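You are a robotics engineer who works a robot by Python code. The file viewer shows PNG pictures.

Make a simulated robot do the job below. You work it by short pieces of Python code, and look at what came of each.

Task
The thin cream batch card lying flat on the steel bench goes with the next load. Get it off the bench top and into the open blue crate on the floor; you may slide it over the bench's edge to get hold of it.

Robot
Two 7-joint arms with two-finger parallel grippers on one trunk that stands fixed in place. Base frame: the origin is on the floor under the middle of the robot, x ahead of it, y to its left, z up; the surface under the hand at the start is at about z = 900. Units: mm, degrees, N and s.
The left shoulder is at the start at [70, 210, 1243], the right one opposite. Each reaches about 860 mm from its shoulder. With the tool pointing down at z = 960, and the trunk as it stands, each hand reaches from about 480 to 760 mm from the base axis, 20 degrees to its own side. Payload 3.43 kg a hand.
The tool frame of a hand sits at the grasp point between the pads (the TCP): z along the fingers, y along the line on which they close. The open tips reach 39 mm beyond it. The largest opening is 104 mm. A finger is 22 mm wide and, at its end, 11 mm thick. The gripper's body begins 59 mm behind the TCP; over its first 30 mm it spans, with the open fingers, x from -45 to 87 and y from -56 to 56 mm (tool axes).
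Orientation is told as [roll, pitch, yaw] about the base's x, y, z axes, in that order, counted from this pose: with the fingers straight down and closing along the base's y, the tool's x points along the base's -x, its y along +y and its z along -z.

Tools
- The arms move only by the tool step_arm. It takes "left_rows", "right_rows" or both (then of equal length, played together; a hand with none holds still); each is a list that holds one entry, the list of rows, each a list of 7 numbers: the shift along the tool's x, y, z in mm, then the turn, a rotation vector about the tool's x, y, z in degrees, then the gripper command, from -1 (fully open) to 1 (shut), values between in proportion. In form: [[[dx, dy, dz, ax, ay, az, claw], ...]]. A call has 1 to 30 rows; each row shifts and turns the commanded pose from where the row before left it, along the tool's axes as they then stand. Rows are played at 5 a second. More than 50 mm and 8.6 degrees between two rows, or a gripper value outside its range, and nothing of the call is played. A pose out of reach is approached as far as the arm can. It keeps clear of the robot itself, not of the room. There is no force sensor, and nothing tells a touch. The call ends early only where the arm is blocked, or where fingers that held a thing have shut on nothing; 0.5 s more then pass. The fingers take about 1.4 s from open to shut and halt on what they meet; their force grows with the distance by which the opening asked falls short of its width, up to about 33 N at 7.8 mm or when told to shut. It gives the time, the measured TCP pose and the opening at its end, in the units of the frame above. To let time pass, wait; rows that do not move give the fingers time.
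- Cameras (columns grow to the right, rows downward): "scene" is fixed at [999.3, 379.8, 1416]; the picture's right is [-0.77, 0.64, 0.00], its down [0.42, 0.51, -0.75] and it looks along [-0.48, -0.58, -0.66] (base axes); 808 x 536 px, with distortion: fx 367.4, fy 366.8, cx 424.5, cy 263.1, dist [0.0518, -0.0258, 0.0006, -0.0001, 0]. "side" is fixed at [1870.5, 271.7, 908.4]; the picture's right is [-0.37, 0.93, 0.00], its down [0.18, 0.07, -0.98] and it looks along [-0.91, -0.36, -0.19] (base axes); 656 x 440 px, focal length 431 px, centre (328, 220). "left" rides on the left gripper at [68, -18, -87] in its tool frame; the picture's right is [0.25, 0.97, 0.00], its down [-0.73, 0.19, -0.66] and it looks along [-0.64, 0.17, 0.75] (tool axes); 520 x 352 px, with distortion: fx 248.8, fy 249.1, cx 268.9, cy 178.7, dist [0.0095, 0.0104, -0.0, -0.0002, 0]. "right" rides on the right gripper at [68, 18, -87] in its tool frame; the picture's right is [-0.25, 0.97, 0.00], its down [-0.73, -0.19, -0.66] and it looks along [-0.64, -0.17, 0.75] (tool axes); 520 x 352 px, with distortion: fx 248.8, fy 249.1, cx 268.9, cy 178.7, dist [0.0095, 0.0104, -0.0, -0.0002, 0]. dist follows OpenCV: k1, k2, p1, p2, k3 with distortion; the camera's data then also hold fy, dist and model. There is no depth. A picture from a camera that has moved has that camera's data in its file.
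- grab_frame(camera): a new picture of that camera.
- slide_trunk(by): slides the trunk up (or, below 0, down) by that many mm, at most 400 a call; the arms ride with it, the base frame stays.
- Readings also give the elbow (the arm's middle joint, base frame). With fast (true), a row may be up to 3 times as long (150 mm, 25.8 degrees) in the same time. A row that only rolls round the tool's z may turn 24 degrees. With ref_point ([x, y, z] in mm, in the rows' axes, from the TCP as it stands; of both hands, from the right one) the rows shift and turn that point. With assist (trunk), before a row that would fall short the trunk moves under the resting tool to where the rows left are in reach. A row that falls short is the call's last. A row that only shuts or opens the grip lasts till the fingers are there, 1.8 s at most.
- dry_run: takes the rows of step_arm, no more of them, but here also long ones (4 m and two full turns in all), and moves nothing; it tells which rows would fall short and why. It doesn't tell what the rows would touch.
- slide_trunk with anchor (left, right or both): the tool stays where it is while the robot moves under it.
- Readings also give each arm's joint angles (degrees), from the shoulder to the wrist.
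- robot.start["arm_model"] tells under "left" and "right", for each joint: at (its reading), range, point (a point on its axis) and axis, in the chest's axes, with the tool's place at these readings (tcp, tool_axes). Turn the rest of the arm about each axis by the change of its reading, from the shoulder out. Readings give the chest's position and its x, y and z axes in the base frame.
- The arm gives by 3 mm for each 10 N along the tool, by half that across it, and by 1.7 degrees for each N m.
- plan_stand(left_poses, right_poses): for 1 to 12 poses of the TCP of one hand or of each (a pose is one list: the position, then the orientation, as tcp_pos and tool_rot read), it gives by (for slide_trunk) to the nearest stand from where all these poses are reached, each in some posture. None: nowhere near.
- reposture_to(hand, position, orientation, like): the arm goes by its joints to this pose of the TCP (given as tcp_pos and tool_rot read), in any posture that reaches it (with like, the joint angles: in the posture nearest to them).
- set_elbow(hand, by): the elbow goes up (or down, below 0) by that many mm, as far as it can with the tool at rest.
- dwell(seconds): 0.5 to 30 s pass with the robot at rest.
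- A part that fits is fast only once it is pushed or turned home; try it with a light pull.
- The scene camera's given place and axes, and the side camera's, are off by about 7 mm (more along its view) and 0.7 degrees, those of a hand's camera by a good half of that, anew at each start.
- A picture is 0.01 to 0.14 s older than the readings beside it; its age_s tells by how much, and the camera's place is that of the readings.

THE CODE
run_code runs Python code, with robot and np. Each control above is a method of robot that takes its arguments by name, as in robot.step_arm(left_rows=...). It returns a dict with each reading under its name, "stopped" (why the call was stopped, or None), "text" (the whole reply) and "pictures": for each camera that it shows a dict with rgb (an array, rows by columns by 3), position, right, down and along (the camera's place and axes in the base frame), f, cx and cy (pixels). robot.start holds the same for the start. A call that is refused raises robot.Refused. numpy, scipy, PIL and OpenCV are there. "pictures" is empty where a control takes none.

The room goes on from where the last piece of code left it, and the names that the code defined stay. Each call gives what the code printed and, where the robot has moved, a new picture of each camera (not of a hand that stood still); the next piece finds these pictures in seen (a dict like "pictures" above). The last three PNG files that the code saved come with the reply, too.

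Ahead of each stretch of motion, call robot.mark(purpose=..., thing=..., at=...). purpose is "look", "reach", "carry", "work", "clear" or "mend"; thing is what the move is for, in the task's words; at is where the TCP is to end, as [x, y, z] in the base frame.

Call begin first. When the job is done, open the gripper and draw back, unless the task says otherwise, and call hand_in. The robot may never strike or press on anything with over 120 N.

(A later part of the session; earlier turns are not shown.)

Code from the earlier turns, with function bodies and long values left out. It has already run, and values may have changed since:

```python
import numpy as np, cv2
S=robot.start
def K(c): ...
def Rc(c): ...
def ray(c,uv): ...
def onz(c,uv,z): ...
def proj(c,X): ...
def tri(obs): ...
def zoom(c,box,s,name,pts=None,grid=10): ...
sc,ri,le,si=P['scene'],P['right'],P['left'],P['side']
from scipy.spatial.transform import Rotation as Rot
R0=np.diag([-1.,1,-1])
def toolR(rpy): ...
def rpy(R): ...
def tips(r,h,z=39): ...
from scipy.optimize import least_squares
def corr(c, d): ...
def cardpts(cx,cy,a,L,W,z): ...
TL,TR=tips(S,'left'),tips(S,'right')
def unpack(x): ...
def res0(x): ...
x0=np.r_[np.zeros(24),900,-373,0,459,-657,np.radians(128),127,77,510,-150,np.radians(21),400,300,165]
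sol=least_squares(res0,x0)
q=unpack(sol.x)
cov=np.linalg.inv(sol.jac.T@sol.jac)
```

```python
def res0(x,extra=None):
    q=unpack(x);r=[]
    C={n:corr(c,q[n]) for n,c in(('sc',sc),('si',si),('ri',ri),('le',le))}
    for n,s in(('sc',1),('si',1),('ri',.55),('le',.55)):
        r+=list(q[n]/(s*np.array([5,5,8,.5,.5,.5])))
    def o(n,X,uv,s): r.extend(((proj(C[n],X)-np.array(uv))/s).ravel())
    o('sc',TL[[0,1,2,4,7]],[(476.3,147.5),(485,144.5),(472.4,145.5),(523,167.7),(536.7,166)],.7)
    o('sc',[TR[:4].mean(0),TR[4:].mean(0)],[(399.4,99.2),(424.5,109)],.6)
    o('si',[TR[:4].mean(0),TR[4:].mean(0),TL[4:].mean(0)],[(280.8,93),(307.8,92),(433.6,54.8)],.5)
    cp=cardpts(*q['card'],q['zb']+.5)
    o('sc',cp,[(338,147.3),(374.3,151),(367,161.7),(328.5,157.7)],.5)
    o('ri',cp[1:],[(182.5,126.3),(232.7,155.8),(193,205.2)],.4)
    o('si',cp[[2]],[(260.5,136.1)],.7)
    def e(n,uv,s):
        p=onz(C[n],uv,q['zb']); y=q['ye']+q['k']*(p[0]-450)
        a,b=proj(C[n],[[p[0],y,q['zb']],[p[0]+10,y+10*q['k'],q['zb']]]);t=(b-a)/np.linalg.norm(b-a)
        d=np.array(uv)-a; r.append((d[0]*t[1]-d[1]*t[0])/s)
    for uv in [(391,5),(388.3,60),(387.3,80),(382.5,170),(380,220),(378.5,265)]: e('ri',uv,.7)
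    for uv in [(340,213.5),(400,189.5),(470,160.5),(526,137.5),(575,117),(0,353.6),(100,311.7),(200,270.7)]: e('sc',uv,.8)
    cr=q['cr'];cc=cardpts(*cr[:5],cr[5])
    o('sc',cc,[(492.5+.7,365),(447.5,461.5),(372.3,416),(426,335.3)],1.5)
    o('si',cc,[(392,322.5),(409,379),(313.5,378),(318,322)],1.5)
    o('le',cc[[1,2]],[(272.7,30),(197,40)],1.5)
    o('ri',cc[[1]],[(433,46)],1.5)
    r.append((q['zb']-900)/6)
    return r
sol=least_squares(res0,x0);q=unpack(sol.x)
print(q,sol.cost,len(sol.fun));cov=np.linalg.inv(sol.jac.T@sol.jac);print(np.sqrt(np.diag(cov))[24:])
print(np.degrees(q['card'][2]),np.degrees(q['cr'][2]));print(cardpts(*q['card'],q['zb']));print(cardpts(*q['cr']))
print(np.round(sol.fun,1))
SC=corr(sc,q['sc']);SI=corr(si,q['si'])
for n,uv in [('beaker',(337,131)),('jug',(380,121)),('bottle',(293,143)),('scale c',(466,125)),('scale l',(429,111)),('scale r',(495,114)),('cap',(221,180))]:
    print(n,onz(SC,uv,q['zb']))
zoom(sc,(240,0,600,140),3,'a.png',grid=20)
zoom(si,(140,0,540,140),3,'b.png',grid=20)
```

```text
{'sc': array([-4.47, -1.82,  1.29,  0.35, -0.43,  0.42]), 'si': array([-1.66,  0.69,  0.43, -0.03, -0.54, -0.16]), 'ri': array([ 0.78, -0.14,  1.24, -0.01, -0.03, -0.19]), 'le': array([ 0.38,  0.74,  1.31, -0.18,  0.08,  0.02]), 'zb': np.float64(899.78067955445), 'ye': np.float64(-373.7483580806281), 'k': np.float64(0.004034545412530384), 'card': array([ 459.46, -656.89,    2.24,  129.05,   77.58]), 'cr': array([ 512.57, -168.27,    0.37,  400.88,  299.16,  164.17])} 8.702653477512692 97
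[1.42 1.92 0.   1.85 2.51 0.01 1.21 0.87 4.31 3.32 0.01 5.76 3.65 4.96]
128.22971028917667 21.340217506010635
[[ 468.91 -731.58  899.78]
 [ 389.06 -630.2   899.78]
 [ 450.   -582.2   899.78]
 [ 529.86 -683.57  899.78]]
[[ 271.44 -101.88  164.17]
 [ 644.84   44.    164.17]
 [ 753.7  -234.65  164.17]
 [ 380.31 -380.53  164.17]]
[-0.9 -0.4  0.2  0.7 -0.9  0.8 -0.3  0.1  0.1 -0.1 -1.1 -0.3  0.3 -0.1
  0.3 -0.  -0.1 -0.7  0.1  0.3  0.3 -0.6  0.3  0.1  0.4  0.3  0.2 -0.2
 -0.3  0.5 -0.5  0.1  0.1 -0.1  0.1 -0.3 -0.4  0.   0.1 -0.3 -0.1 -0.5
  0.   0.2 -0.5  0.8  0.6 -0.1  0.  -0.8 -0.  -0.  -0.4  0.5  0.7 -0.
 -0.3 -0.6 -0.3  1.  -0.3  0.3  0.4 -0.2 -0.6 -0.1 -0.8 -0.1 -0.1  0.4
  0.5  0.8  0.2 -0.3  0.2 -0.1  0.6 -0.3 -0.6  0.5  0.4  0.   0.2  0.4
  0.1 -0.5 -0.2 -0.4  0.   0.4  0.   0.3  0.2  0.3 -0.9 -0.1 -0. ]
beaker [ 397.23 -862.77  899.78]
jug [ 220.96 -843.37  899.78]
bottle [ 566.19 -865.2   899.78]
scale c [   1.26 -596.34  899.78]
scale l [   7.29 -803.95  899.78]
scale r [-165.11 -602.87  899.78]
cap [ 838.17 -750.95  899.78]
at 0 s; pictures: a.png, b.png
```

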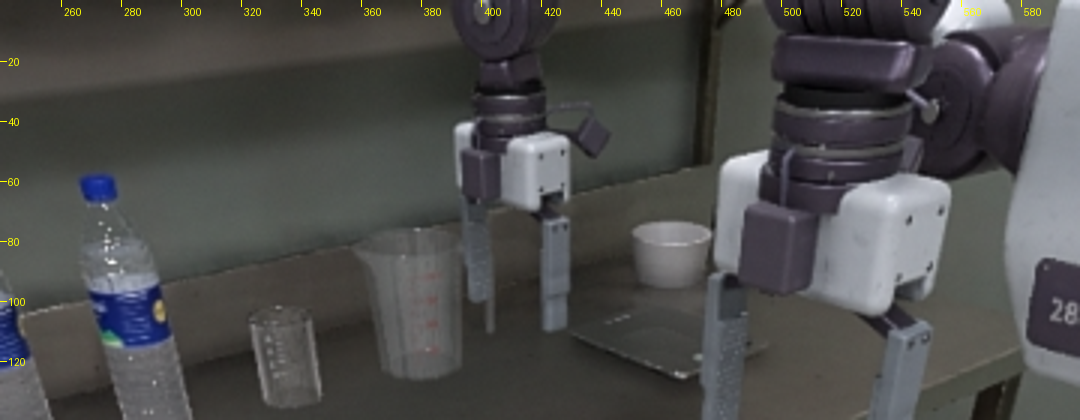

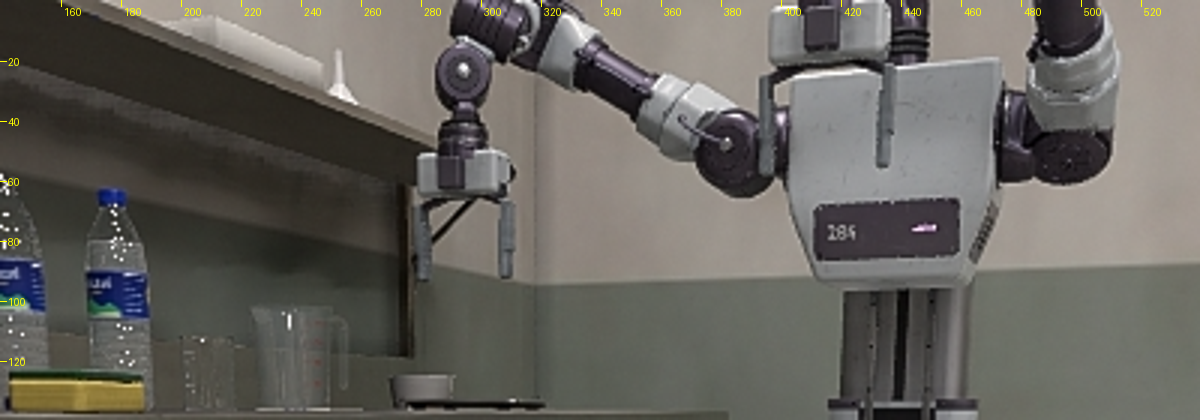

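```python
def onx(c,uv,x):
    r=ray(c,uv); o=np.array(c['position']); return o+r*(x-o[0])/r[0]
def ony(c,uv,y):
    r=ray(c,uv); o=np.array(c['position']); return o+r*(y-o[1])/r[1]
print('bench end',ony(SI,(382,137),-376),ony(SI,(382,144),-376),ony(SI,(61,139),-371),ony(SI,(61,162),-371))
print('shelf end',onx(SI,(284,48),-420),onx(SI,(276,62),-420))
for y in (-750,-800,-850,-900): print(y,ony(SI,(166,0),y),ony(SI,(284,48),y),ony(SC,(240,36),y),ony(SC,(380,17),y))
def rows_between(p0,R0_,wps,claw=None):
    rows=[];p=np.array(p0,float);R=R0_
    for (pp,RR,cl) in wps:
        d=R.T@(np.array(pp)-p);a=Rot.from_matrix(R.T@RR).as_rotvec(degrees=True)
        rows.append([*map(float,d),*map(float,a),float(cl)]);p=np.array(pp,float);R=RR
    return rows
cur=S
def pose(r,h): return np.array(r[h+'_tcp_pos'],float),toolR(r[h+'_tool_rot'])
w=[((466,-665,990),toolR((0,0,38)),0),((466,-665,955),toolR((0,0,38)),0),((500,-400,955),toolR((0,0,38)),0),((480,-370,1000),toolR((-20,0,38)),0),((410,-270,930),toolR((-85,0,38)),0),((450,-315,901),toolR((-90,0,38)),0)]
d=robot.dry_run(right_rows=[rows_between(*pose(S,'right'),w)])
print(d)
```

```text
bench end [-512.53 -376.    896.11] [-516.22 -376.    857.52] [1397.02 -371.    900.92] [1401.48 -371.    865.71]
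shelf end [-420.   -932.94 1388.63] [-420.   -986.05 1316.59]
-750 [ 713.58 -750.   1321.34] [ -71.63 -750.   1315.48] [ 668.6  -750.   1237.82] [ 246.58 -750.   1241.02]
-800 [ 656.85 -800.   1341.62] [-166.84 -800.   1335.48] [ 653.82 -800.   1229.88] [ 213.05 -800.   1233.22]
-850 [ 600.13 -850.   1361.9 ] [-262.06 -850.   1355.47] [ 639.03 -850.   1221.94] [ 179.51 -850.   1225.43]
-900 [ 543.4  -900.   1382.18] [-357.27 -900.   1375.46] [ 624.25 -900.   1214.  ] [ 145.97 -900.   1217.63]
{'stopped': None, 'text': 'right hand would fall short: row 5, 6 (row 5: joint 1, 2, 5 at its end (1 is at the shoulder); short by 105.0 mm and 49.0 degrees; another posture of the arm reaches the last pose; with assist the robot looks for a place from which the rows are in reach)', 'right hand would fall short': 'row 5, 6 (row 5: joint 1, 2, 5 at its end (1 is at the shoulder); short by 105.0 mm and 49.0 degrees; another posture of the arm reaches the last pose; with assist the robot looks for a place from which the rows are in reach)', 'pictures': {}}
at 0 s; pictures: scene, side
```

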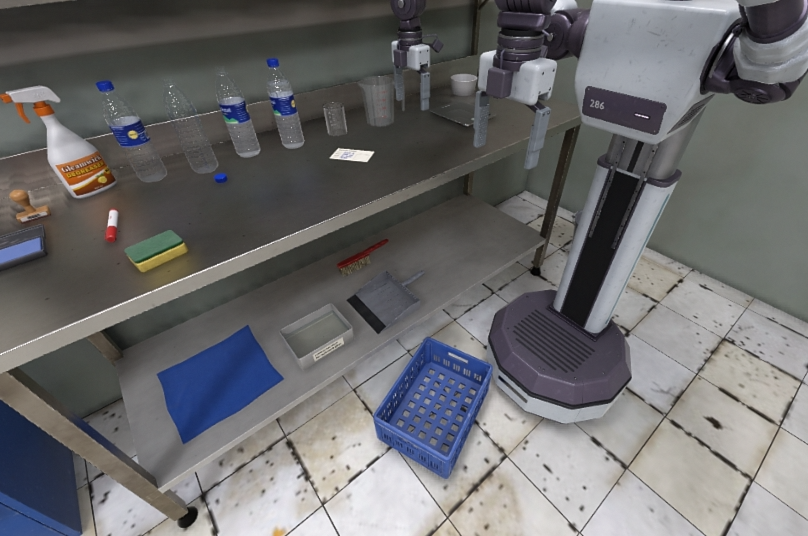

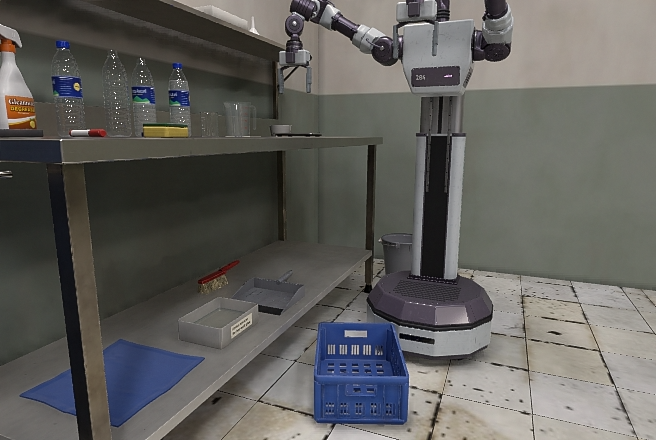

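```python
AM=S['arm_model']
def fk(h,qj,chest=np.array([3.1,-2.2,1242.]),CA=np.array(S['chest axes']).T):
    m=AM[h];R=np.eye(3);t=np.zeros(3);pts=[]
    for i in range(7):
        p=np.array(m['point'][i]);a=np.array(m['axis'][i]);a=a/np.linalg.norm(a)
        pts.append(R@p+t)
        Ri=Rot.from_rotvec(a*np.radians(qj[i]-m['at'][i])).as_matrix()
        t=R@(p-Ri@p)+t;R=R@Ri
    tcp=R@np.array(m['tcp'])+t;TR_=R@np.array(m['tool_axes']).T
    return CA@tcp+chest,CA@TR_,np.array(pts)@CA.T+chest
for h in('left','right'):
    p,R,pts=fk(h,S[h+'_joint angles']);print(p,rpy(R),pts[3],pts[5])
def ik(h,p,R,q0,dz=0,wq=0.02,elb=None):
    lo,hi=np.array(AM[h]['range']).T;ch=np.array([3.1,-2.2,1242.+dz])
    def f(qj):
        a,B,pts=fk(h,qj,ch)
        r=[a-p,3*Rot.from_matrix(B@R.T).as_rotvec(degrees=True),wq*(qj-q0)]
        if elb is not None: r.append(0.02*(pts[3]-elb))
        return np.concatenate(r)
    s=least_squares(f,np.clip(q0,lo+.6,hi-.6),bounds=(lo+.5,hi-.5),max_nfev=60)
    return s.x,np.linalg.norm(s.fun[:6]),fk(h,s.x,ch)[2]
for yaw in (0,20,38):
    Rg=toolR((-90,0,yaw));g=np.array([470,-365,901])-Rg[:,2]*58
    w=[(g-Rg[:,2]*120,Rg,0),(g,Rg,0),(g+[0,30,20],Rg,0),((450,-130,850),toolR((-45,0,80)),0),((450,-130,750),toolR((-45,0,80)),0)]
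    print(yaw,robot.dry_run(left_rows=[rows_between(*pose(S,'left'),w)])['text'])
for o in [(-45,0,60),(-45,0,90),(-45,0,111),(-30,0,60),(-30,0,90),(-30,0,111),(-55,0,111)]:
    print(o,robot.plan_stand(left_poses=[[470,-150,120,*o]])['text'])
```

```text
[ 509.82   -2.17 1179.99] [-0.14 -0.19 -0.05] [ 364.82  187.09 1439.88] [ 509.18   -1.72 1379.5 ]
[ 323.6  -496.59 1107.68] [-0.1  -0.09 -0.05] [  93.33 -512.45 1427.62] [ 323.27 -496.24 1307.18]
0 every row is in reach
20 left hand would fall short: row 1, 2, 3, 4, 5 (row 1: joint 5, 7 at its end (1 is at the shoulder); short by 319.0 mm and 83.0 degrees; another posture of the arm reaches the last pose; with assist the robot looks for a place from which the rows are in reach)
38 left hand would fall short: row 1, 2, 3, 4, 5 (row 1: joint 5, 7 at its end (1 is at the shoulder); short by 360.0 mm and 89.0 degrees; another posture of the arm reaches the last pose; with assist the robot looks for a place from which the rows are in reach)
(-45, 0, 60) by: -700.0
(-45, 0, 90) by: None
(-45, 0, 111) by: None
(-30, 0, 60) by: -600.0
(-30, 0, 90) by: -600.0
(-30, 0, 111) by: None
(-55, 0, 111) by: None
at 0 s; pictures: scene, side
```

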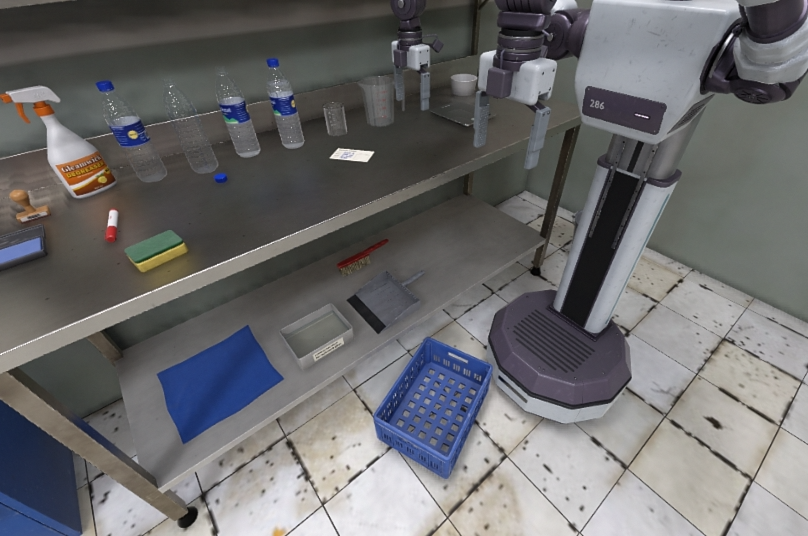

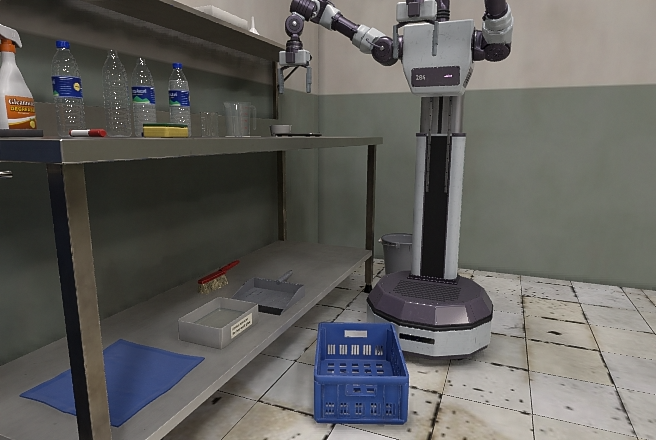

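```python
import time
def rodr(a,th):
    Kx=np.array([[0,-a[2],a[1]],[a[2],0,-a[0]],[-a[1],a[0],0]]);return np.eye(3)+np.sin(th)*Kx+(1-np.cos(th))*Kx@Kx
MM={h:dict(P=np.array(AM[h]['point']),A=np.array(AM[h]['axis'])/np.linalg.norm(AM[h]['axis'],axis=1)[:,None],at=np.array(AM[h]['at']),tcp=np.array(AM[h]['tcp']),T=np.array(AM[h]['tool_axes']).T,rng=np.array(AM[h]['range'])) for h in('left','right')}
CA0=np.array(S['chest axes']).T
def fkj(h,qj,dz=0):
    m=MM[h];R=CA0.copy();t=np.array([3.1,-2.2,1242.+dz]);pts=[];ax=[]
    for i in range(7):
        p=m['P'][i];pts.append(R@p+t);ax.append(R@m['A'][i])
        Ri=rodr(m['A'][i],np.radians(qj[i]-m['at'][i]));t=R@(p-Ri@p)+t;R=R@Ri
    tcp=R@m['tcp']+t;pts=np.array(pts);ax=np.array(ax)
    J=np.vstack([np.cross(ax,tcp-pts).T*np.pi/180,ax.T*3])
    return tcp,R@m['T'],pts,J
def ik2(h,p,R,q0,dz=0,it=60):
    lo,hi=MM[h]['rng'].T;qj=np.clip(np.array(q0,float),lo,hi)
    for k in range(it):
        a,B,pts,J=fkj(h,qj,dz);e=np.r_[p-a,3*np.degrees(cv2.Rodrigues(R@B.T)[0].ravel())]
        if np.linalg.norm(e)<.3:break
        free=np.ones(7,bool)
        for _ in range(3):
            Jf=J*free;d=Jf.T@np.linalg.solve(Jf@Jf.T+.05*np.eye(6),e)
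            bad=((qj<=lo+1e-6)&(d<0))|((qj>=hi-1e-6)&(d>0))
            if not bad.any():break
            free&=~bad
        d*=min(1,15/max(1e-9,abs(d).max()));qj=np.clip(qj+d,lo,hi)
    return qj,np.linalg.norm(e),pts
rng=np.random.default_rng(0)
def allik(h,p,R,dz=0,n=30,show=6):
    lo,hi=MM[h]['rng'].T;out=[]
    for k in range(n):
        qj,e,pts=ik2(h,np.array(p,float),R,rng.uniform(lo,hi),dz,40)
        if e<1: out.append((min((qj-lo).min(),(hi-qj).min()),qj,pts[3]))
    out.sort(key=lambda t:-t[0])
    for o in out[:show]: print('   m%.0f'%o[0],np.round(o[1]),np.round(o[2]))
    return out
FL=np.diag([-1.,-1,1])
t=time.time()
for h in('left','right'):
  for yaw in (0,38):
    for fl in (0,1):
        Rg=toolR((-90,0,yaw))@(FL if fl else np.eye(3));g=np.array([480,-365,901])-Rg[:,2]*55
        print(h,yaw,fl);allik(h,g,Rg,show=5)
print(time.time()-t)
```

```text
left 0 0
   m13 [  53.  -10. -101.   47.   13.   32.  152.] [ 342.  121. 1031.]
   m7 [ 42. -16. -48.  36. -45.  24.  95.] [ 310.   89. 1009.]
   m6 [  56.  -12. -115.   44.   28.   30.  166.] [ 346.  110. 1041.]
   m4 [  58.  -19. -142.   30.   52.   21. -165.] [ 336.   77. 1046.]
   m4 [  58.  -19. -142.   29.   53.   21. -165.] [ 335.   77. 1046.]
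left 0 1
   m14 [ 49.  -9. -85.  48.  -6.  33. -45.] [ 332.  123. 1017.]
   m14 [ 52.  -9. -98.  47.   9.  33. -32.] [ 340.  122. 1028.]
   m13 [  53.  -10. -100.   47.   11.   32.  -29.] [ 341.  122. 1030.]
   m13 [  53.  -10. -101.   47.   13.   32.  -28.] [ 342.  121. 1031.]
   m13 [  53.  -10. -102.   47.   14.   32.  -27.] [ 342.  120. 1031.]
left 38 0
   m12 [ 30. -11. -88.  69.  31.  -9. 119.] [241. 112. 945.]
   m11 [ 22. -12. -74.  71.  21.  -5. 107.] [205. 106. 929.]
   m10 [ 21. -13. -72.  71.  19.  -5. 106.] [200. 105. 928.]
   m9 [  46.  -14. -117.   65.   48.  -24.  145.] [305.  99. 999.]
   m9 [ 17. -14. -64.  71.  12.  -3.  98.] [178.  96. 923.]
left 38 1
   m12 [ 30. -11. -88.  69.  31.  -9. -61.] [241. 113. 945.]
   m12 [ 34. -11. -95.  68.  36. -12. -54.] [259. 112. 957.]
   m12 [ 27. -11. -82.  70.  27.  -7. -65.] [227. 111. 938.]
   m11 [ 23. -12. -75.  70.  21.  -5. -72.] [207. 107. 930.]
   m10 [  43.  -13. -111.   66.   45.  -20.  -41.] [293. 104. 986.]
right 0 0
right 0 1
right 38 0
   m10 [  -5.   -2.  -22.  105.   74.   -0. -102.] [  68. -188.  886.]
   m8 [  -8.  -15.   -5.  108.   53.    6. -107.] [  50. -116.  899.]
   m8 [  -8.  -15.   -5.  108.   52.    6. -108.] [  50. -114.  899.]
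   m0 [  -8.  -23.    5.  109.   40.    9. -111.] [ 51. -73. 913.]
   m0 [  -2.    5.  -31.  104.   84.   -4. -100.] [  85. -222.  886.]
right 38 1
   m15 [ -7.  -8. -13. 106.  63.   3.  75.] [  56. -151.  891.]
   m13 [ -7. -10. -11. 107.  60.   4.  75.] [  54. -141.  893.]
   m10 [ -5.  -1. -22. 105.  74.  -0.  78.] [  68. -188.  886.]
   m1 [ -2.   4. -30. 104.  83.  -4.  80.] [  83. -217.  886.]
   m1 [ -8. -22.   5. 109.  41.   9.  69.] [ 51. -76. 912.]
1.60286283493042
at 0 s; pictures: none, as the robot has not moved
```

```python
for p,o in [((330,-499,1107),(0,0,0)),((466,-665,1000),(0,0,38)),((466,-665,955),(0,0,38)),((480,-410,955),(0,0,10)),((500,-60,1150),(0,0,10))]:
    print(p,o);out=allik('right',p,toolR(o),n=60,show=0)
    out.sort(key=lambda t:(t[1][1]>90,t[2][1]))
    for o_ in out[::max(1,len(out)//12)]: print('   m%.0f'%o_[0],np.round(o_[1]),np.round(o_[2]))
w=[((466,-665,990),toolR((0,0,38)),0),((466,-665,955),toolR((0,0,38)),0),((480,-410,955),toolR((0,0,10)),0),((485,-400,1030),toolR((0,0,10)),0),((500,-200,1120),toolR((0,0,10)),0),((500,-60,1150),toolR((0,0,10)),0)]
Rg=toolR((-90,0,0));g=np.array([470,-365,901])-Rg[:,2]*58
wl=[(g-Rg[:,2]*120,Rg,0)]*4+[(g,Rg,0)]*2
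print(robot.dry_run(right_rows=[rows_between(*pose(S,'right'),w)],left_rows=[rows_between(*pose(S,'left'),wl)])['text'])
```

```text
(330, -499, 1107) (0, 0, 0)
   m6 [164.  25. 141. 117. -10.  34. 130.] [ 179. -379. 1536.]
   m9 [119.   5.  90. 114.  75.  25. 147.] [ 375. -272. 1415.]
   m8 [119.   5.  89. 114.  76.  25. 147.] [ 377. -272. 1411.]
   m12 [121.   5.  92. 114.  72.  26. 147.] [ 369. -272. 1424.]
   m0 [ -1. 113.   5. 113. -84.  23. 115.] [ 101. -534. 1386.]
   m1 [ -1. 114.   4. 113. -83.  23. 115.] [ 101. -533. 1388.]
   m1 [ -0. 114.   4. 113. -83.  23. 115.] [ 101. -533. 1388.]
   m1 [ -0. 114.   4. 113. -83.  23. 115.] [ 100. -532. 1390.]
   m1 [ -0. 114.   3. 113. -83.  23. 116.] [ 100. -532. 1390.]
   m12 [  0. 121.  -5. 114. -72.  26. 117.] [  99. -515. 1423.]
   m15 [ -0. 123.  -6. 114. -69.  27. 117.] [ 100. -510. 1431.]
   m16 [ -0. 124.  -8. 115. -68.  27. 118.] [ 101. -507. 1435.]
   m12 [ -4. 135. -18. 116. -49.  30. 121.] [ 114. -469. 1482.]
   m5 [ -7. 142. -26. 116. -36.  32. 124.] [ 131. -438. 1509.]
   m0 [-10. 147. -31. 117. -26.  33. 126.] [ 147. -415. 1522.]
   m0 [-10. 147. -31. 117. -26.  33. 126.] [ 147. -415. 1522.]
   m0 [-10. 147. -31. 117. -26.  33. 126.] [ 147. -415. 1522.]
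(466, -665, 1000) (0, 0, 38)
   m7 [ 76.  55.  15.   9. -74. -93. -20.] [ 268. -504. 1222.]
   m0 [ 96.  53. 147.  12.  75.  61. 160.] [ 273. -501. 1238.]
   m0 [  64.   47.   44.   29.  -69. -115.  -29.] [ 281. -484. 1161.]
   m12 [111.  42. 135.  44.  52.  51. 134.] [ 309. -464. 1310.]
   m0 [118.  42. 147.  55.  21.  55. 109.] [ 302. -461. 1339.]
   m1 [118.  42. 146.  54.  23.  54. 110.] [ 303. -461. 1338.]
   m0 [  65.   45.   -6.   28.   69. -115. -145.] [ 312. -457. 1162.]
   m0 [  85.   42.   11.    2.   73.  -83. -154.] [ 331. -450. 1247.]
   m0 [-66. 129.  13.  43. -54.  51.  51.] [ 289. -482. 1308.]
   m0 [-66. 129.  13.  43. -54.  51.  51.] [ 289. -481. 1308.]
   m0 [-66. 129.  13.  43. -53.  51.  51.] [ 289. -481. 1308.]
   m1 [-65. 129.  11.  44. -51.  51.  53.] [ 289. -481. 1311.]
   m5 [-61. 131.  -1.  51. -37.  53.  65.] [ 285. -479. 1328.]
   m8 [-58. 134. -16.  56. -14.  55.  83.] [ 288. -471. 1343.]
   m7 [-59. 134. -18.  56.  -9.  55.  87.] [ 290. -470. 1344.]
   m7 [-59. 136. -25.  56.   5.  55.  97.] [ 295. -465. 1344.]
(466, -665, 955) (0, 0, 38)
   m10 [ 95.  48. 137.  23.  69.  47. 153.] [ 292. -487. 1239.]
   m12 [ 98.  46. 135.  29.  65.  46. 148.] [ 301. -480. 1251.]
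   m0 [  98.   51. -147.   29.  -65.   46.   37.] [ 305. -476. 1251.]
   m6 [  54.   44.   44.   36.  -58. -109.  -39.] [ 277. -472. 1120.]
   m2 [  94.   49. -145.   21.  -69.   49.   32.] [ 317. -465. 1234.]
   m3 [  94.   49. -144.   20.  -69.   48.   32.] [ 317. -465. 1234.]
   m2 [  94.   49. -145.   20.  -69.   49.   32.] [ 317. -465. 1234.]
   m0 [  80.   42.   21.    2.   69.  -74. -150.] [ 327. -454. 1225.]
   m4 [  47.   41.   18.   49.   33. -111. -113.] [ 280. -451. 1088.]
   m4 [  47.   41.   19.   50.   30. -111. -110.] [ 279. -450. 1085.]
   m4 [  47.   39.   38.   53.  -16. -111.  -75.] [ 277. -447. 1078.]
   m4 [  45.   39.   32.   54.   -0. -111.  -87.] [ 276. -446. 1075.]
   m0 [-66. 131.  -6.  52. -20.  52.  78.] [ 291. -480. 1308.]
   m0 [-66. 134. -19.  54.   2.  52.  95.] [ 299. -472. 1313.]
(480, -410, 955) (0, 0, 10)
   m0 [  95.   60. -100.   92.  -84.    2.  112.] [ 274. -500. 1253.]
   m0 [  94.   60. -100.   92.  -84.    2.  112.] [ 274. -500. 1252.]
   m0 [  95.   60. -100.   92.  -84.    2.  112.] [ 274. -500. 1254.]
   m4 [  99.   59. -108.   93.  -80.    4.  113.] [ 275. -499. 1266.]
   m0 [ 120.   50. -147.   97.  -56.   15.  122.] [ 288. -472. 1342.]
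   m0 [121.   9. 147. 100.  25.  22. 154.] [ 380. -282. 1401.]
   m1 [102.  -6. 111.  95.  69.  10. 171.] [ 420. -203. 1304.]
   m0 [100.  -6. 108.  94.  72.   8. 172.] [ 422. -199. 1292.]
   m10 [-56. 134.  23.  98. -47.  18. 125.] [ 295. -457. 1363.]
   m4 [-52. 143.   7. 100. -30.  21. 132.] [ 312. -420. 1394.]
   m1 [-52. 146.   3. 100. -25.  22. 134.] [ 318. -408. 1401.]
   m0 [-51. 147.   1. 100. -22.  22. 135.] [ 321. -402. 1404.]
   m0 [-51. 147.   1. 100. -22.  22. 135.] [ 321. -402. 1404.]
(500, -60, 1150) (0, 0, 10)
   m0 [ 121.   13. -103.   91.  -84.   30.  157.] [ 374. -258. 1420.]
   m0 [ 121.   13. -103.   91.  -84.   30.  157.] [ 374. -258. 1420.]
   m0 [ 121.   13. -103.   91.  -84.   30.  157.] [ 374. -258. 1420.]
   m0 [ 121.   13. -103.   91.  -84.   30.  157.] [ 374. -258. 1420.]
   m5 [ 124.   12. -107.   92.  -79.   33.  158.] [ 367. -256. 1432.]
   m6 [ 125.   12. -109.   92.  -78.   33.  158.] [ 365. -255. 1435.]
   m11 [ 129.   11. -116.   94.  -70.   37.  161.] [ 353. -249. 1454.]
   m8 [ 133.    9. -123.   96.  -61.   40.  164.] [ 341. -241. 1471.]
   m0 [ 140.    4. -138.   98.  -41.   45.  172.] [ 313. -213. 1502.]
right hand would fall short: row 5, 6 (row 5: joint 2, 5 at its end (1 is at the shoulder); short by 5.0 mm and 0.0 degrees; no clear posture reaches the last pose from here; it does with the tool turned by [15.0, 3.0, 0.0] degrees about the base axes; with assist the robot looks for a place from which the rows are in reach)
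at 0 s; pictures: scene, side
```

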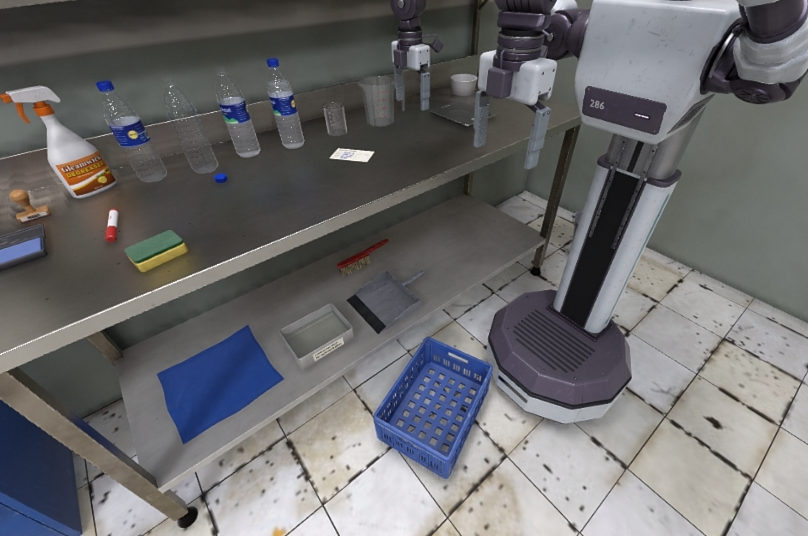

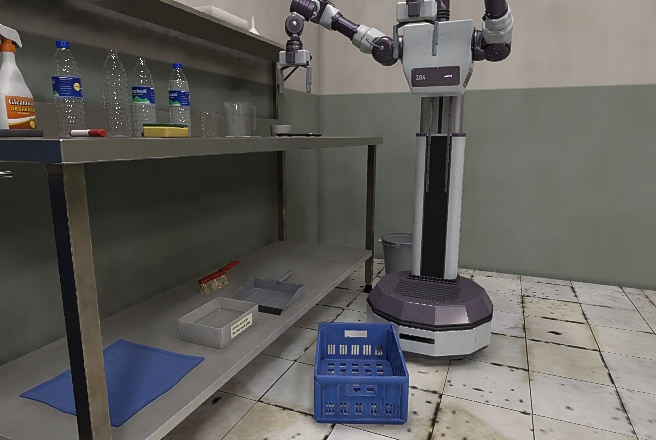

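```python
DZ=-120
qr=np.array(S['right_joint angles'])
p0,Ra=pose(S,'right');p0=p0+[0,0,DZ]
def track(h,q0,p0,Ra,wps,dz,show=True):
    qj=np.array(q0,float)
    for p1,Rb in wps:
        p1=np.array(p1,float);rv=Rot.from_matrix(Ra.T@Rb).as_rotvec();worst=0
        for s in np.linspace(0,1,20)[1:]:
            qj,e,pts=ik2(h,p0+(p1-p0)*s,Ra@Rot.from_rotvec(rv*s).as_matrix(),qj,dz);worst=max(worst,e)
        if show: print(p1,np.round(qj),'e%.1f'%worst,np.round(pts[3]))
        p0,Ra=p1,Rb
    return qj
qlift=track('right',qr,p0,Ra,[((459,-657,985),toolR((0,0,38))),((459,-657,953),toolR((0,0,38))),((470,-410,953),toolR((0,0,10))),((460,-400,1080),toolR((0,0,10)))],DZ)
def body(qj,dz,h='right'):
    a,B,pts,J=fkj(h,qj,dz)
    # spheres: (centre, radius)
    c=[pts[2],(pts[2]+pts[3])/2,pts[3],(pts[3]+pts[4])/2,pts[4],pts[5],pts[6],a-B[:,2]*90,a+B@np.array([75,18,-90]),a+B@np.array([0,30,45]),a+B@np.array([0,-30,45])]
    return a,B,np.array(c),np.array([60,50,65,55,55,55,45,75,35,18,18])
def evalpath(q0,q1,dz,v=False):
    A=[];cl=1e9;ang=0;Bp=None
    for s in np.linspace(0,1,13):
        a,B,c,r=body(q0+(q1-q0)*s,dz);A.append(a)
        d=np.hypot(np.maximum(c[:,1]+374,0),np.maximum(c[:,2]-900,0))-r;cl=min(cl,d.min())
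        if Bp is not None: ang+=np.degrees(np.linalg.norm(cv2.Rodrigues(Bp.T@B)[0]))
        Bp=B
        if v: print(np.round(a),np.round(rpy(B)),np.round(c[2]),round(d.min()))
    A=np.array(A);L=np.linalg.norm(np.diff(A,axis=0),axis=1).sum()
    u=A[-1]-A[0];tt=np.clip((A-A[0])@u/(u@u),0,1);dev=np.linalg.norm(A-A[0]-tt[:,None]*u,axis=1).max()
    return L,dev,min(A[0,2],A[-1,2])-A[:,2].min(),cl,ang
print(evalpath(qlift,np.array([129,8,-116,94,-70,37,150.]),DZ,True))
```

```text
[ 459. -657.  985.] [-48. 136.  -9.  52. -47.  61.  58.] e0.3 [ 275. -461. 1268.]
[ 459. -657.  953.] [-50. 133.  -5.  53. -46.  57.  59.] e0.0 [ 273. -469. 1255.]
[ 470. -410.  953.] [-38. 134.  23. 101. -59.  28. 123.] e0.3 [ 250. -455. 1306.]
[ 460. -400. 1080.] [-25. 142.  22.  96. -70.  44. 116.] e0.1 [ 216. -420. 1369.]
[ 460. -400. 1080.] [-0. -0. 10.] [ 216. -420. 1369.] 117
[ 420. -471. 1080.] [ 7. -5. -5.] [ 148. -475. 1346.] 114
[ 386. -508. 1049.] [ 18.  -6. -17.] [  98. -519. 1297.] 79
[ 374. -508. 1000.] [ 29.  -4. -24.] [  73. -548. 1231.] 28
[ 385. -474.  952.] [ 40.   1. -25.] [  80. -563. 1163.] -18
[ 414. -412.  919.] [ 49.   5. -22.] [ 115. -562. 1105.] -18
[ 446. -332.  909.] [ 55.   8. -14.] [ 172. -546. 1068.] -15
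[ 471. -246.  918.] [57.  9. -4.] [ 239. -516. 1060.] 10
[ 483. -166.  937.] [54.  8.  6.] [ 304. -474. 1081.] 89
[ 483. -101.  959.] [46.  7. 15.] [ 355. -421. 1129.] 164
[479. -59. 978.] [33.  6. 21.] [ 383. -362. 1195.] 208
[481. -42. 997.] [17.  4. 23.] [ 382. -298. 1268.] 237
[ 494.  -48. 1026.] [-2.  1. 23.] [ 354. -231. 1336.] 265
(np.float64(759.6642073373383), np.float64(167.4560879448665), np.float64(117.46103909801582), np.float64(-18.0), np.float64(160.141195967312))
at 0 s; pictures: none, as the robot has not moved
```

```python
lo,hi=MM['right']['rng'].T
def cost(q1,q0,dz):
    A=[];r_=[];Bp=None
    for s in np.linspace(0,1,8):
        a,B,c,r=body(q0+(q1-q0)*s,dz);A.append(a)
        d=np.hypot(np.maximum(c[:,1]+374,0),np.maximum(c[:,2]-900,0))-r
        r_.append(3*max(0,100-d.min()))
        # left hand zone: segment
        P0=np.array([470,-370,900.]);P1=np.array([450,-50,930.]);u=P1-P0
        t=np.clip((c-P0)@u/(u@u),0,1);dl=np.linalg.norm(c-P0-t[:,None]*u,axis=1)-r-70
        r_.append(3*max(0,60-dl.min()))
        dt=np.hypot(np.maximum(c[3:,0]-170,0),np.maximum(abs(c[3:,1])-170,0))-r[3:]
        r_.append(3*max(0,40-dt.min()))
        if Bp is not None: r_+=list(1.0*np.degrees(cv2.Rodrigues(Bp.T@B)[0].ravel()))
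        Bp=B
    r_+=list(0.4*np.diff(np.array(A),axis=0).ravel())
    r_+=list(10*np.maximum(0,-320-(c[:,1]-r)))
    r_+=list(0.1*(q1-q0))
    return np.array(r_)
t=time.time();res=[]
for k in range(25):
    s=least_squares(cost,rng.uniform(lo+9,hi-9),bounds=(lo+8,hi-8),args=(qlift,DZ),max_nfev=40)
    res.append((s.cost,s.x))
res.sort(key=lambda t:t[0])
for c_,x in res[:14]:
    a,B,c,r=body(x,DZ);print(round(c_),np.round(x),np.round(a),np.round(B[:,2],1),np.round(c[2]),np.round(evalpath(qlift,x,DZ)))
print(time.time()-t);evalpath(qlift,res[0][1],DZ,True)
```

```text
9074 [107.   8.  -2.  67. -76. 107. 133.] [ 264. -223. 1499.] [-1.  -0.2  0. ] [ 396. -255. 1256.] [547.  83.   0.  86. 224.]
9085 [107.   8.  -2.  66. -76. 107. 116.] [ 267. -223. 1501.] [-1.  -0.2  0. ] [ 396. -255. 1256.] [549.  84.   0.  86. 223.]
9748 [107.   7.   1.  89.  -6. 106.  97.] [ 176. -236. 1442.] [-0.8  0.1 -0.5] [ 398. -255. 1252.] [538.  97.   0.  85. 254.]
9845 [116.  12. -68.  83. -73. 107.  81.] [ 279.    2. 1321.] [-1.   0.1 -0.2] [ 382. -255. 1287.] [683.  93.   3.  93. 192.]
9906 [ 154.   12. -105.  101.  -73.   95.    6.] [ 253.  -32. 1242.] [-0.6  0.  -0.8] [ 229. -255. 1438.] [665. 110.  19. 102. 213.]
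10653 [108.   9. -17.  85.  63.  82. 156.] [ 166. -239. 1497.] [-1.   0.1 -0.1] [ 395. -255. 1259.] [647. 154.   0.  87. 243.]
10757 [139.  12. -70.  97. -76.  64. 121.] [ 266.   57. 1263.] [-0.2  0.3 -0.9] [ 291. -255. 1397.] [761.  96.   1. 112. 175.]
10883 [107.   7.   4. 111. -38. -98.   9.] [ 415. -265. 1600.] [ 0.8 -0.2  0.5] [ 397. -255. 1254.] [767. 223.   0.  85. 129.]
11025 [ 107.    8.    0.  111.  -19. -104.   16.] [ 425. -264. 1587.] [ 0.9 -0.2  0.4] [ 398. -256. 1252.] [764. 239.   0.  85. 143.]
11754 [ 130.   12. -119.  136.   76. -107.   13.] [ 474.   26. 1265.] [1.  0.3 0.1] [ 348. -255. 1339.] [838. 179.  12.  97. 150.]
12210 [108.  10. -34.  85.  76.  41.  81.] [ 212. -265. 1572.] [-0.9 -0.4  0.4] [ 397. -255. 1254.] [715. 183.   0.  86. 251.]
12469 [108.  11. -38. 101.  76. -45. -30.] [ 397. -255. 1641.] [ 0.4 -0.5  0.8] [ 397. -255. 1254.] [770. 211.   0.  86. 212.]
12483 [108.  11. -42.  93.  73. -22.  31.] [ 363. -257. 1654.] [ 0.  -0.5  0.8] [ 398. -255. 1253.] [776. 207.   0.  86. 218.]
374150 [  99.   -3. -130.  136.  -72.  -10.  142.] [ 304. -143.  769.] [ 0.1 -0.3 -0.9] [ 422. -169. 1157.] [843. 205.  18. -75. 166.]
11.411060094833374
[ 460. -400. 1080.] [-0. -0. 10.] [ 216. -420. 1369.] 117
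[ 443. -422. 1117.] [14. -9.  1.] [ 155. -472. 1347.] 149
[ 427. -436. 1146.] [ 31. -16.  -7.] [ 107. -514. 1303.] 176
[ 414. -442. 1170.] [ 50. -20. -14.] [  81. -544. 1244.] 203
[ 406. -440. 1193.] [ 69. -23. -18.] [  80. -561. 1180.] 182
[ 401. -432. 1217.] [ 87. -26. -19.] [ 104. -564. 1120.] 155
[ 397. -418. 1246.] [104. -29. -16.] [ 150. -553. 1075.] 110
[ 393. -399. 1280.] [119. -34. -11.] [ 210. -529. 1051.] 86
[ 386. -375. 1319.] [130. -42.  -4.] [ 274. -492. 1052.] 87
[ 371. -345. 1363.] [137. -50.   8.] [ 333. -444. 1079.] 114
[ 348. -310. 1410.] [134. -60.  27.] [ 378. -387. 1127.] 162
[ 313. -270. 1457.] [118. -65.  58.] [ 400. -324. 1189.] 207
[ 264. -223. 1499.] [ 93. -63.  96.] [ 396. -255. 1256.] 235
at 0 s; pictures: none, as the robot has not moved
```

```python
CC=np.array([512.5,-168.3]);ca=np.radians(21.3);cu=np.array([np.cos(ca),np.sin(ca)]);cv_=np.array([-np.sin(ca),np.cos(ca)])
def wall_clear(X):
    d=X[:,:2]-CC;u=np.abs(d@cu);v=np.abs(d@cv_)
    inner=np.minimum(182-u,132-v);outer=np.hypot(np.maximum(u-200,0),np.maximum(v-150,0))
    h=np.maximum(np.maximum(inner,outer),0);return np.hypot(h,np.maximum(X[:,2]-167,0)).min()
GP=np.array([[x,y,z] for x in(-45,0,45) for y in(-58,0,58) for z in(-59,-80,-100,-125)]+[[x,y,z] for x in(60,100) for y in(-45,10) for z in(-65,-95,-125)]+[[x,y,z] for x in(-11,11) for y in(-22,22) for z in(-40,0,58)]+[[45*np.cos(a),45*np.sin(a),z] for a in np.arange(8)*np.pi/4 for z in(-150,-175,-200)])
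for roll in(-30,-40,-50):
  for yaw in(30,50,70,90):
    R=toolR((roll,0,yaw));dh=R[:2,2]/np.linalg.norm(R[:2,2])
    end=np.r_[CC+dh*55,15];p=end-R[:,2]*147
    s=''
    for dz in(-520,-560,-600,-650):
        out=allik('left',p,R,dz,n=14,show=0);s+=' %d:%s'%(dz,round(out[0][0]) if out else None)
    print(roll,yaw,np.round(p),'clear %.0f'%wall_clear(p+GP@R.T),s,np.round(out[0][1]) if out else '')
```

```text
-30 30 [ 503. -152.  142.] clear 24  -520:16 -560:20 -600:22 -650:6 [  87.  -13. -141.   77.  -16.  -11. -147.]
-30 50 [ 498. -156.  142.] clear 22  -520:15 -560:14 -600:2 -650:18 [  70.   -5. -108.   76.  -43.  -33. -150.]
-30 70 [ 495. -162.  142.] clear 31  -520:8 -560:13 -600:15 -650:15 [ 30.  -8. -59.  77.  -9. -76. 141.]
-30 90 [ 494. -168.  142.] clear 53  -520:2 -560:4 -600:1 -650:10 [ 33. -13. -70.  70.  11. -83. 149.]
-40 30 [ 493. -134.  128.] clear 0  -520:17 -560:25 -600:26 -650:23 [ 44.   9. -74.  81. -35. -35. 149.]
-40 50 [ 482. -143.  128.] clear 0  -520:21 -560:25 -600:27 -650:28 [ 32.   5. -68.  86. -19. -57. 144.]
-40 70 [ 475. -155.  128.] clear 0  -520:11 -560:17 -600:21 -650:18 [ 23.  -5. -70.  81.  29. -67. 114.]
-40 90 [ 473. -168.  128.] clear 23  -520:0 -560:7 -600:11 -650:9 [ 31. -14. -86.  67.  47. -77. 130.]
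-50 30 [ 484. -118.  109.] clear 0  -520:26 -560:32 -600:8 -650:38 [ 35.  15. -72.  83. -20. -28. 134.]
-50 50 [ 468. -131.  109.] clear 0  -520:23 -560:28 -600:31 -650:29 [ 18.   6. -61.  88.   4. -45. 114.]
-50 70 [ 458. -149.  109.] clear 0  -520:7 -560:17 -600:20 -650:24 [ 34.   1. -97.  81.  36. -62. 138.]
-50 90 [ 455. -168.  109.] clear 0  -520:None -560:1 -600:6 -650:10 [  40.  -12. -109.   67.   37.  -80.  162.]
at 0 s; pictures: none, as the robot has not moved
```

```python
pl,Rl=pose(S,'left');pl=pl+[0,0,DZ]
ql=track('left',S['left_joint angles'],pl,Rl,[((472,-235,902),toolR((-90,0,0))),((472,-308,902),toolR((-90,0,0))),((472,-200,910),toolR((-90,0,10))),((490,-150,820),toolR((-40,0,55)))],DZ)
track('left',ql,np.array([490,-150,420.]),toolR((-40,0,55)),[((505,-175,145),toolR((-30,0,60)))],-520)
qlift=track('right',qr,p0,Ra,[((474,-675,985),toolR((0,0,38))),((474,-675,953),toolR((0,0,38))),((472,-413,953),toolR((0,0,0))),((460,-400,1150),toolR((0,0,0)))],DZ)
```

```text
[ 472. -235.  902.] [ 47.   7. -64.  85. -27.  12. 135.] e0.2 [340. 227. 891.]
[ 472. -308.  902.] [ 50.  -4. -66.  73. -24.  12. 133.] e0.0 [345. 158. 903.]
[ 472. -200.  910.] [ 42.  13. -61.  98. -21.  -1. 136.] e0.1 [315. 263. 869.]
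[ 490. -150.  820.] [ 28. -19. -25.  96. -84. -90. 168.] e0.3 [250.  82. 843.]
[ 505. -175.  145.] [ 40. -13. -82.  41. -17. -40. 160.] e0.1 [291.  99. 466.]
[ 474. -675.  985.] [-56. 137. -11.  40. -41.  70.  60.] e0.1 [ 296. -457. 1239.]
[ 474. -675.  953.] [-58. 135.  -7.  42. -41.  65.  61.] e0.0 [ 295. -464. 1227.]
[ 472. -413.  953.] [-40. 133.  26. 100. -62.  27. 131.] e0.3 [ 251. -460. 1298.]
[ 460. -400. 1150.] [-24. 147.  25.  84. -83.  51. 112.] e0.3 [ 217. -392. 1390.]
at 0 s; pictures: none, as the robot has not moved
```

```python
from scipy.interpolate import PchipInterpolator
from scipy.spatial.transform import RotationSpline
def ease(n,a=0.3):
    t=(np.arange(n)+.5)/n;v=np.minimum(1,np.minimum(t,1-t)/a);v=np.sin(v*np.pi/2);return np.cumsum(v)/v.sum()
def path(p0,Ra,wps,n,claw0,claw1=None,ts=None):
    ps=np.array([p0]+[w[0] for w in wps],float);Rs=[Ra]+[w[1] for w in wps]
    if ts is None:
        d=[max(np.linalg.norm(ps[i+1]-ps[i]),5*np.degrees(Rot.from_matrix(Rs[i].T@Rs[i+1]).magnitude()),1e-3) for i in range(len(wps))]
        ts=np.r_[0,np.cumsum(d)]/sum(d)
    f=PchipInterpolator(ts,ps);g=PchipInterpolator(ts,np.array([Rot.from_matrix(Ra.T@R).as_rotvec() for R in Rs]))
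    if claw1 is None: claw1=claw0
    return [(f(s),Ra@Rot.from_rotvec(g(s)).as_matrix(),claw1) for s in np.clip(ease(n),0,1)]
def mk(p0,Ra,wps,n,claw,ts=None):
    rows=rows_between(p0,Ra,path(p0,Ra,wps,n,claw,ts=ts));a=np.array(rows)
    print('max step %.1f mm %.1f deg'%(np.linalg.norm(a[:,:3],axis=1).max(),np.linalg.norm(a[:,3:6],axis=1).max()))
    return rows
robot.mark(purpose='reach',thing='batch card',at=[473,-674,957])
cur=robot.slide_trunk(by=-120);print(cur['text'])
rr=mk(*pose(cur,'right'),[((473,-674,980),toolR((0,0,38)))],16,0.33)
rl=mk(*pose(cur,'left'),[((472,-235,902),toolR((-90,0,0)))],16,0.1)
print(robot.dry_run(left_rows=[rl],right_rows=[rr])['text'])
```

```text
clock: 2.1
left_tcp_pos: [514.2, -4.7, 1058.9]
left_tool_rot: [0.0, 0.0, 0.0]
left_opening: 103.8
left_joint angles: [125.3, 0.9, -106.0, 77.2, -83.9, 37.6, 163.3]
left_elbow: [365.8, 186.2, 1326.9]
right_tcp_pos: [328.5, -500.1, 985.9]
right_tool_rot: [0.1, 0.1, 0.0]
right_opening: 104.0
right_joint angles: [1.7, 122.1, -7.1, 115.7, -70.5, 26.4, 117.8]
right_elbow: [93.6, -513.4, 1308.9]
trunk travel left (down, up): [-617.0, 323.0]
chest position: [3.2, -2.6, 1122.7]
chest axes: [[1.0, 0.0, -0.0029], [0.0, 1.0, 0.0021], [0.0029, -0.0021, 1.0]]
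max step 18.0 mm 3.0 deg
max step 22.5 mm 7.2 deg
every row is in reach
at 2 s; pictures: scene, right, left, side
```

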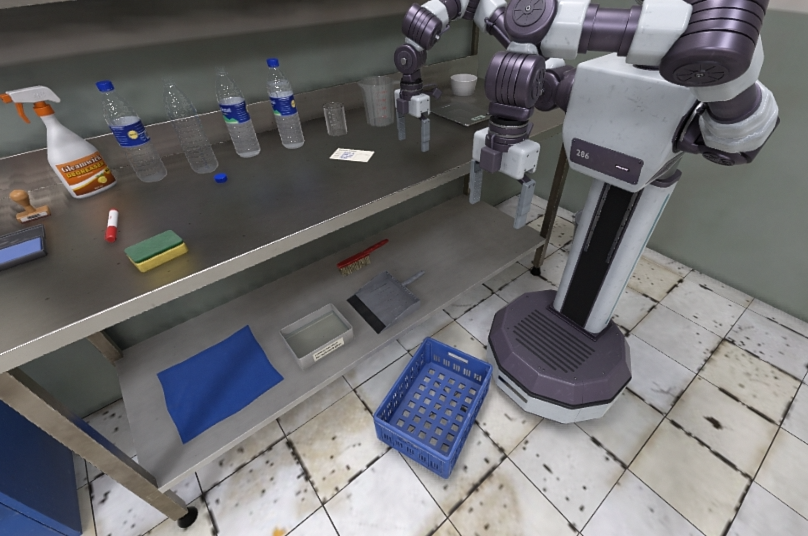

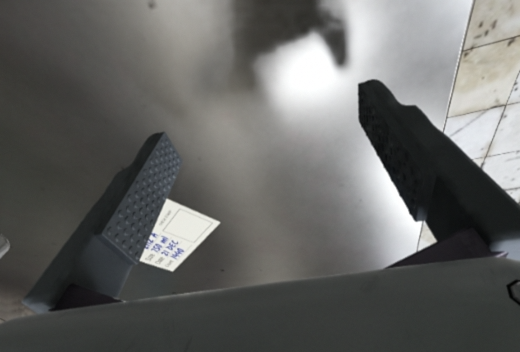

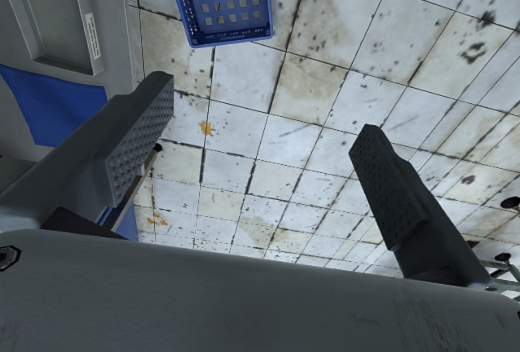

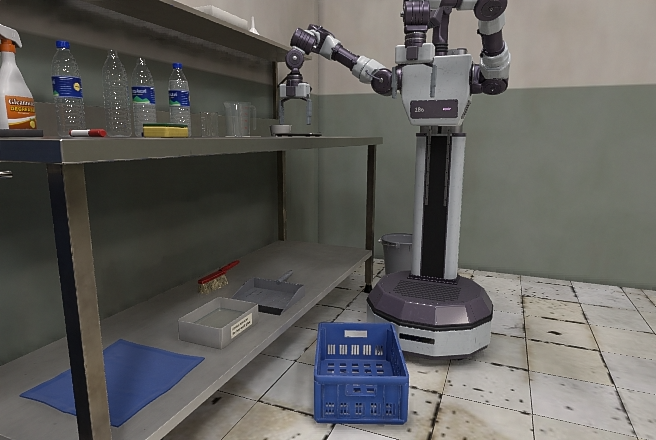

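```python
P1=dict(seen);S1=cur
robot.mark(purpose='reach',thing='batch card',at=[473,-674,957])
cur=robot.step_arm(left_rows=[rl],right_rows=[rr]);print(cur['text'])
```

```text
clock: 6.6
left_tcp_pos: [469.6, -234.2, 903.6]
left_tool_rot: [-90.0, 0.1, -0.2]
left_opening: 47.1
left_joint angles: [46.2, 7.5, -61.8, 86.8, -28.5, 10.4, 134.5]
left_elbow: [334.0, 227.9, 886.2]
right_tcp_pos: [471.0, -672.3, 980.1]
right_tool_rot: [-0.2, -0.1, 38.1]
right_opening: 35.2
right_joint angles: [-51.9, 135.9, -9.8, 45.5, -43.7, 65.3, 58.5]
right_elbow: [284.9, -461.1, 1257.4]
left joints allow a turn about the tool's z of: [350.0, -60.0]
right joints allow a turn about the tool's z of: [130.0, -320.0]
trunk travel left (down, up): [-617.0, 323.0]
chest position: [3.8, -3.2, 1122.7]
chest axes: [[1.0, 0.0, -0.0037], [0.0, 1.0, 0.0023], [0.0037, -0.0023, 1.0]]
at 7 s; pictures: scene, right, left, side
```

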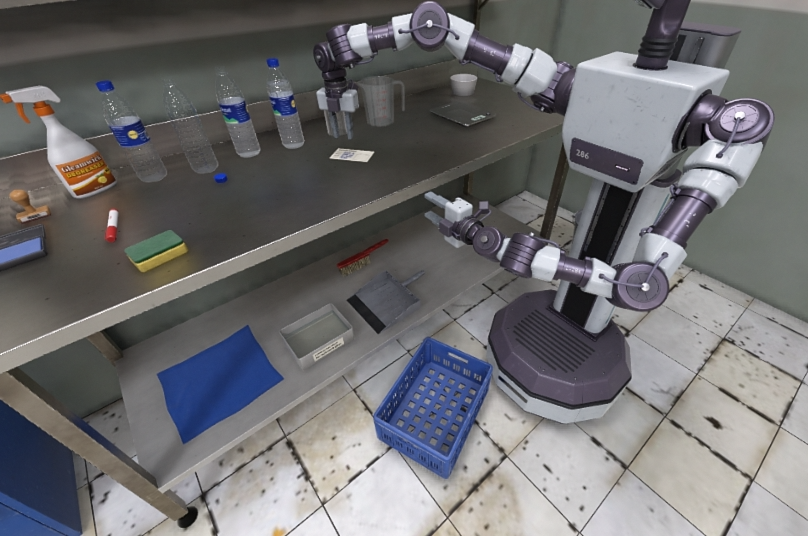

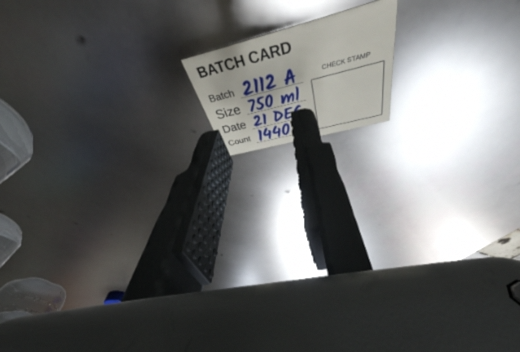

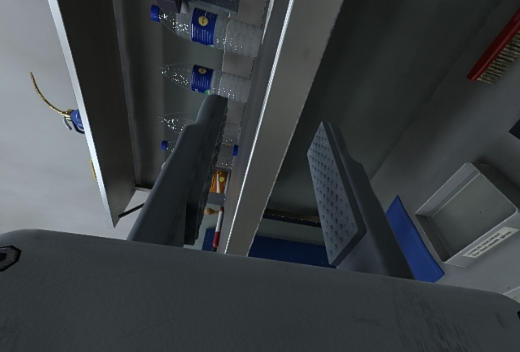

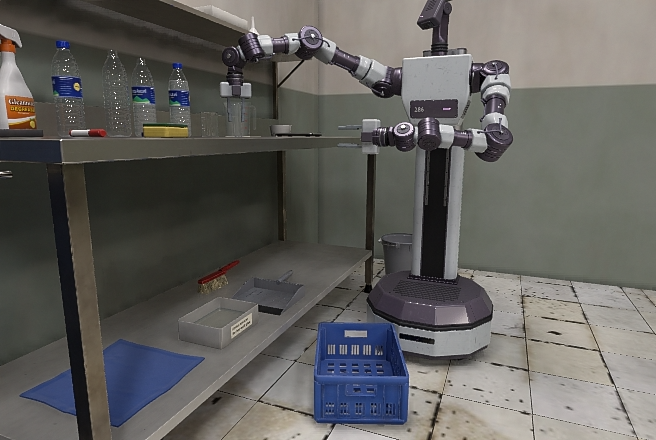

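```python
P2=dict(seen);S2=cur
RI=corr(P2['right'],q['ri'])
zoom(P2['right'],(160,0,420,200),4,'a.png',pts=np.vstack([proj(RI,cardpts(*q['card'],900.5)),proj(RI,tips(cur,'right',55))]),grid=20)
zoom(P2['side'],(205,75,275,145),13,'b.png',pts=proj(SI,tips(cur,'right',55)),grid=5)
zoom(P2['side'],(325,105,395,165),13,'c.png',pts=proj(SI,tips(cur,'left',55)),grid=5)
for h in('left','right'):
    c=P2[h];R=toolR(cur[h+'_tool_rot']);print(R.T@(c['position']-cur[h+'_tcp_pos']))
print(proj(SI,tips(cur,'right',55)))
```

```text
[ 67.23 -16.68 -86.27]
[ 69.69  18.88 -88.29]
[[231.7  129.95]
 [231.33 130.02]
 [228.67 129.92]
 [228.34 130.  ]
 [241.32 130.02]
 [240.83 130.09]
 [244.3  130.04]
 [243.77 130.11]]
at 7 s; pictures: a.png, b.png, c.png
```

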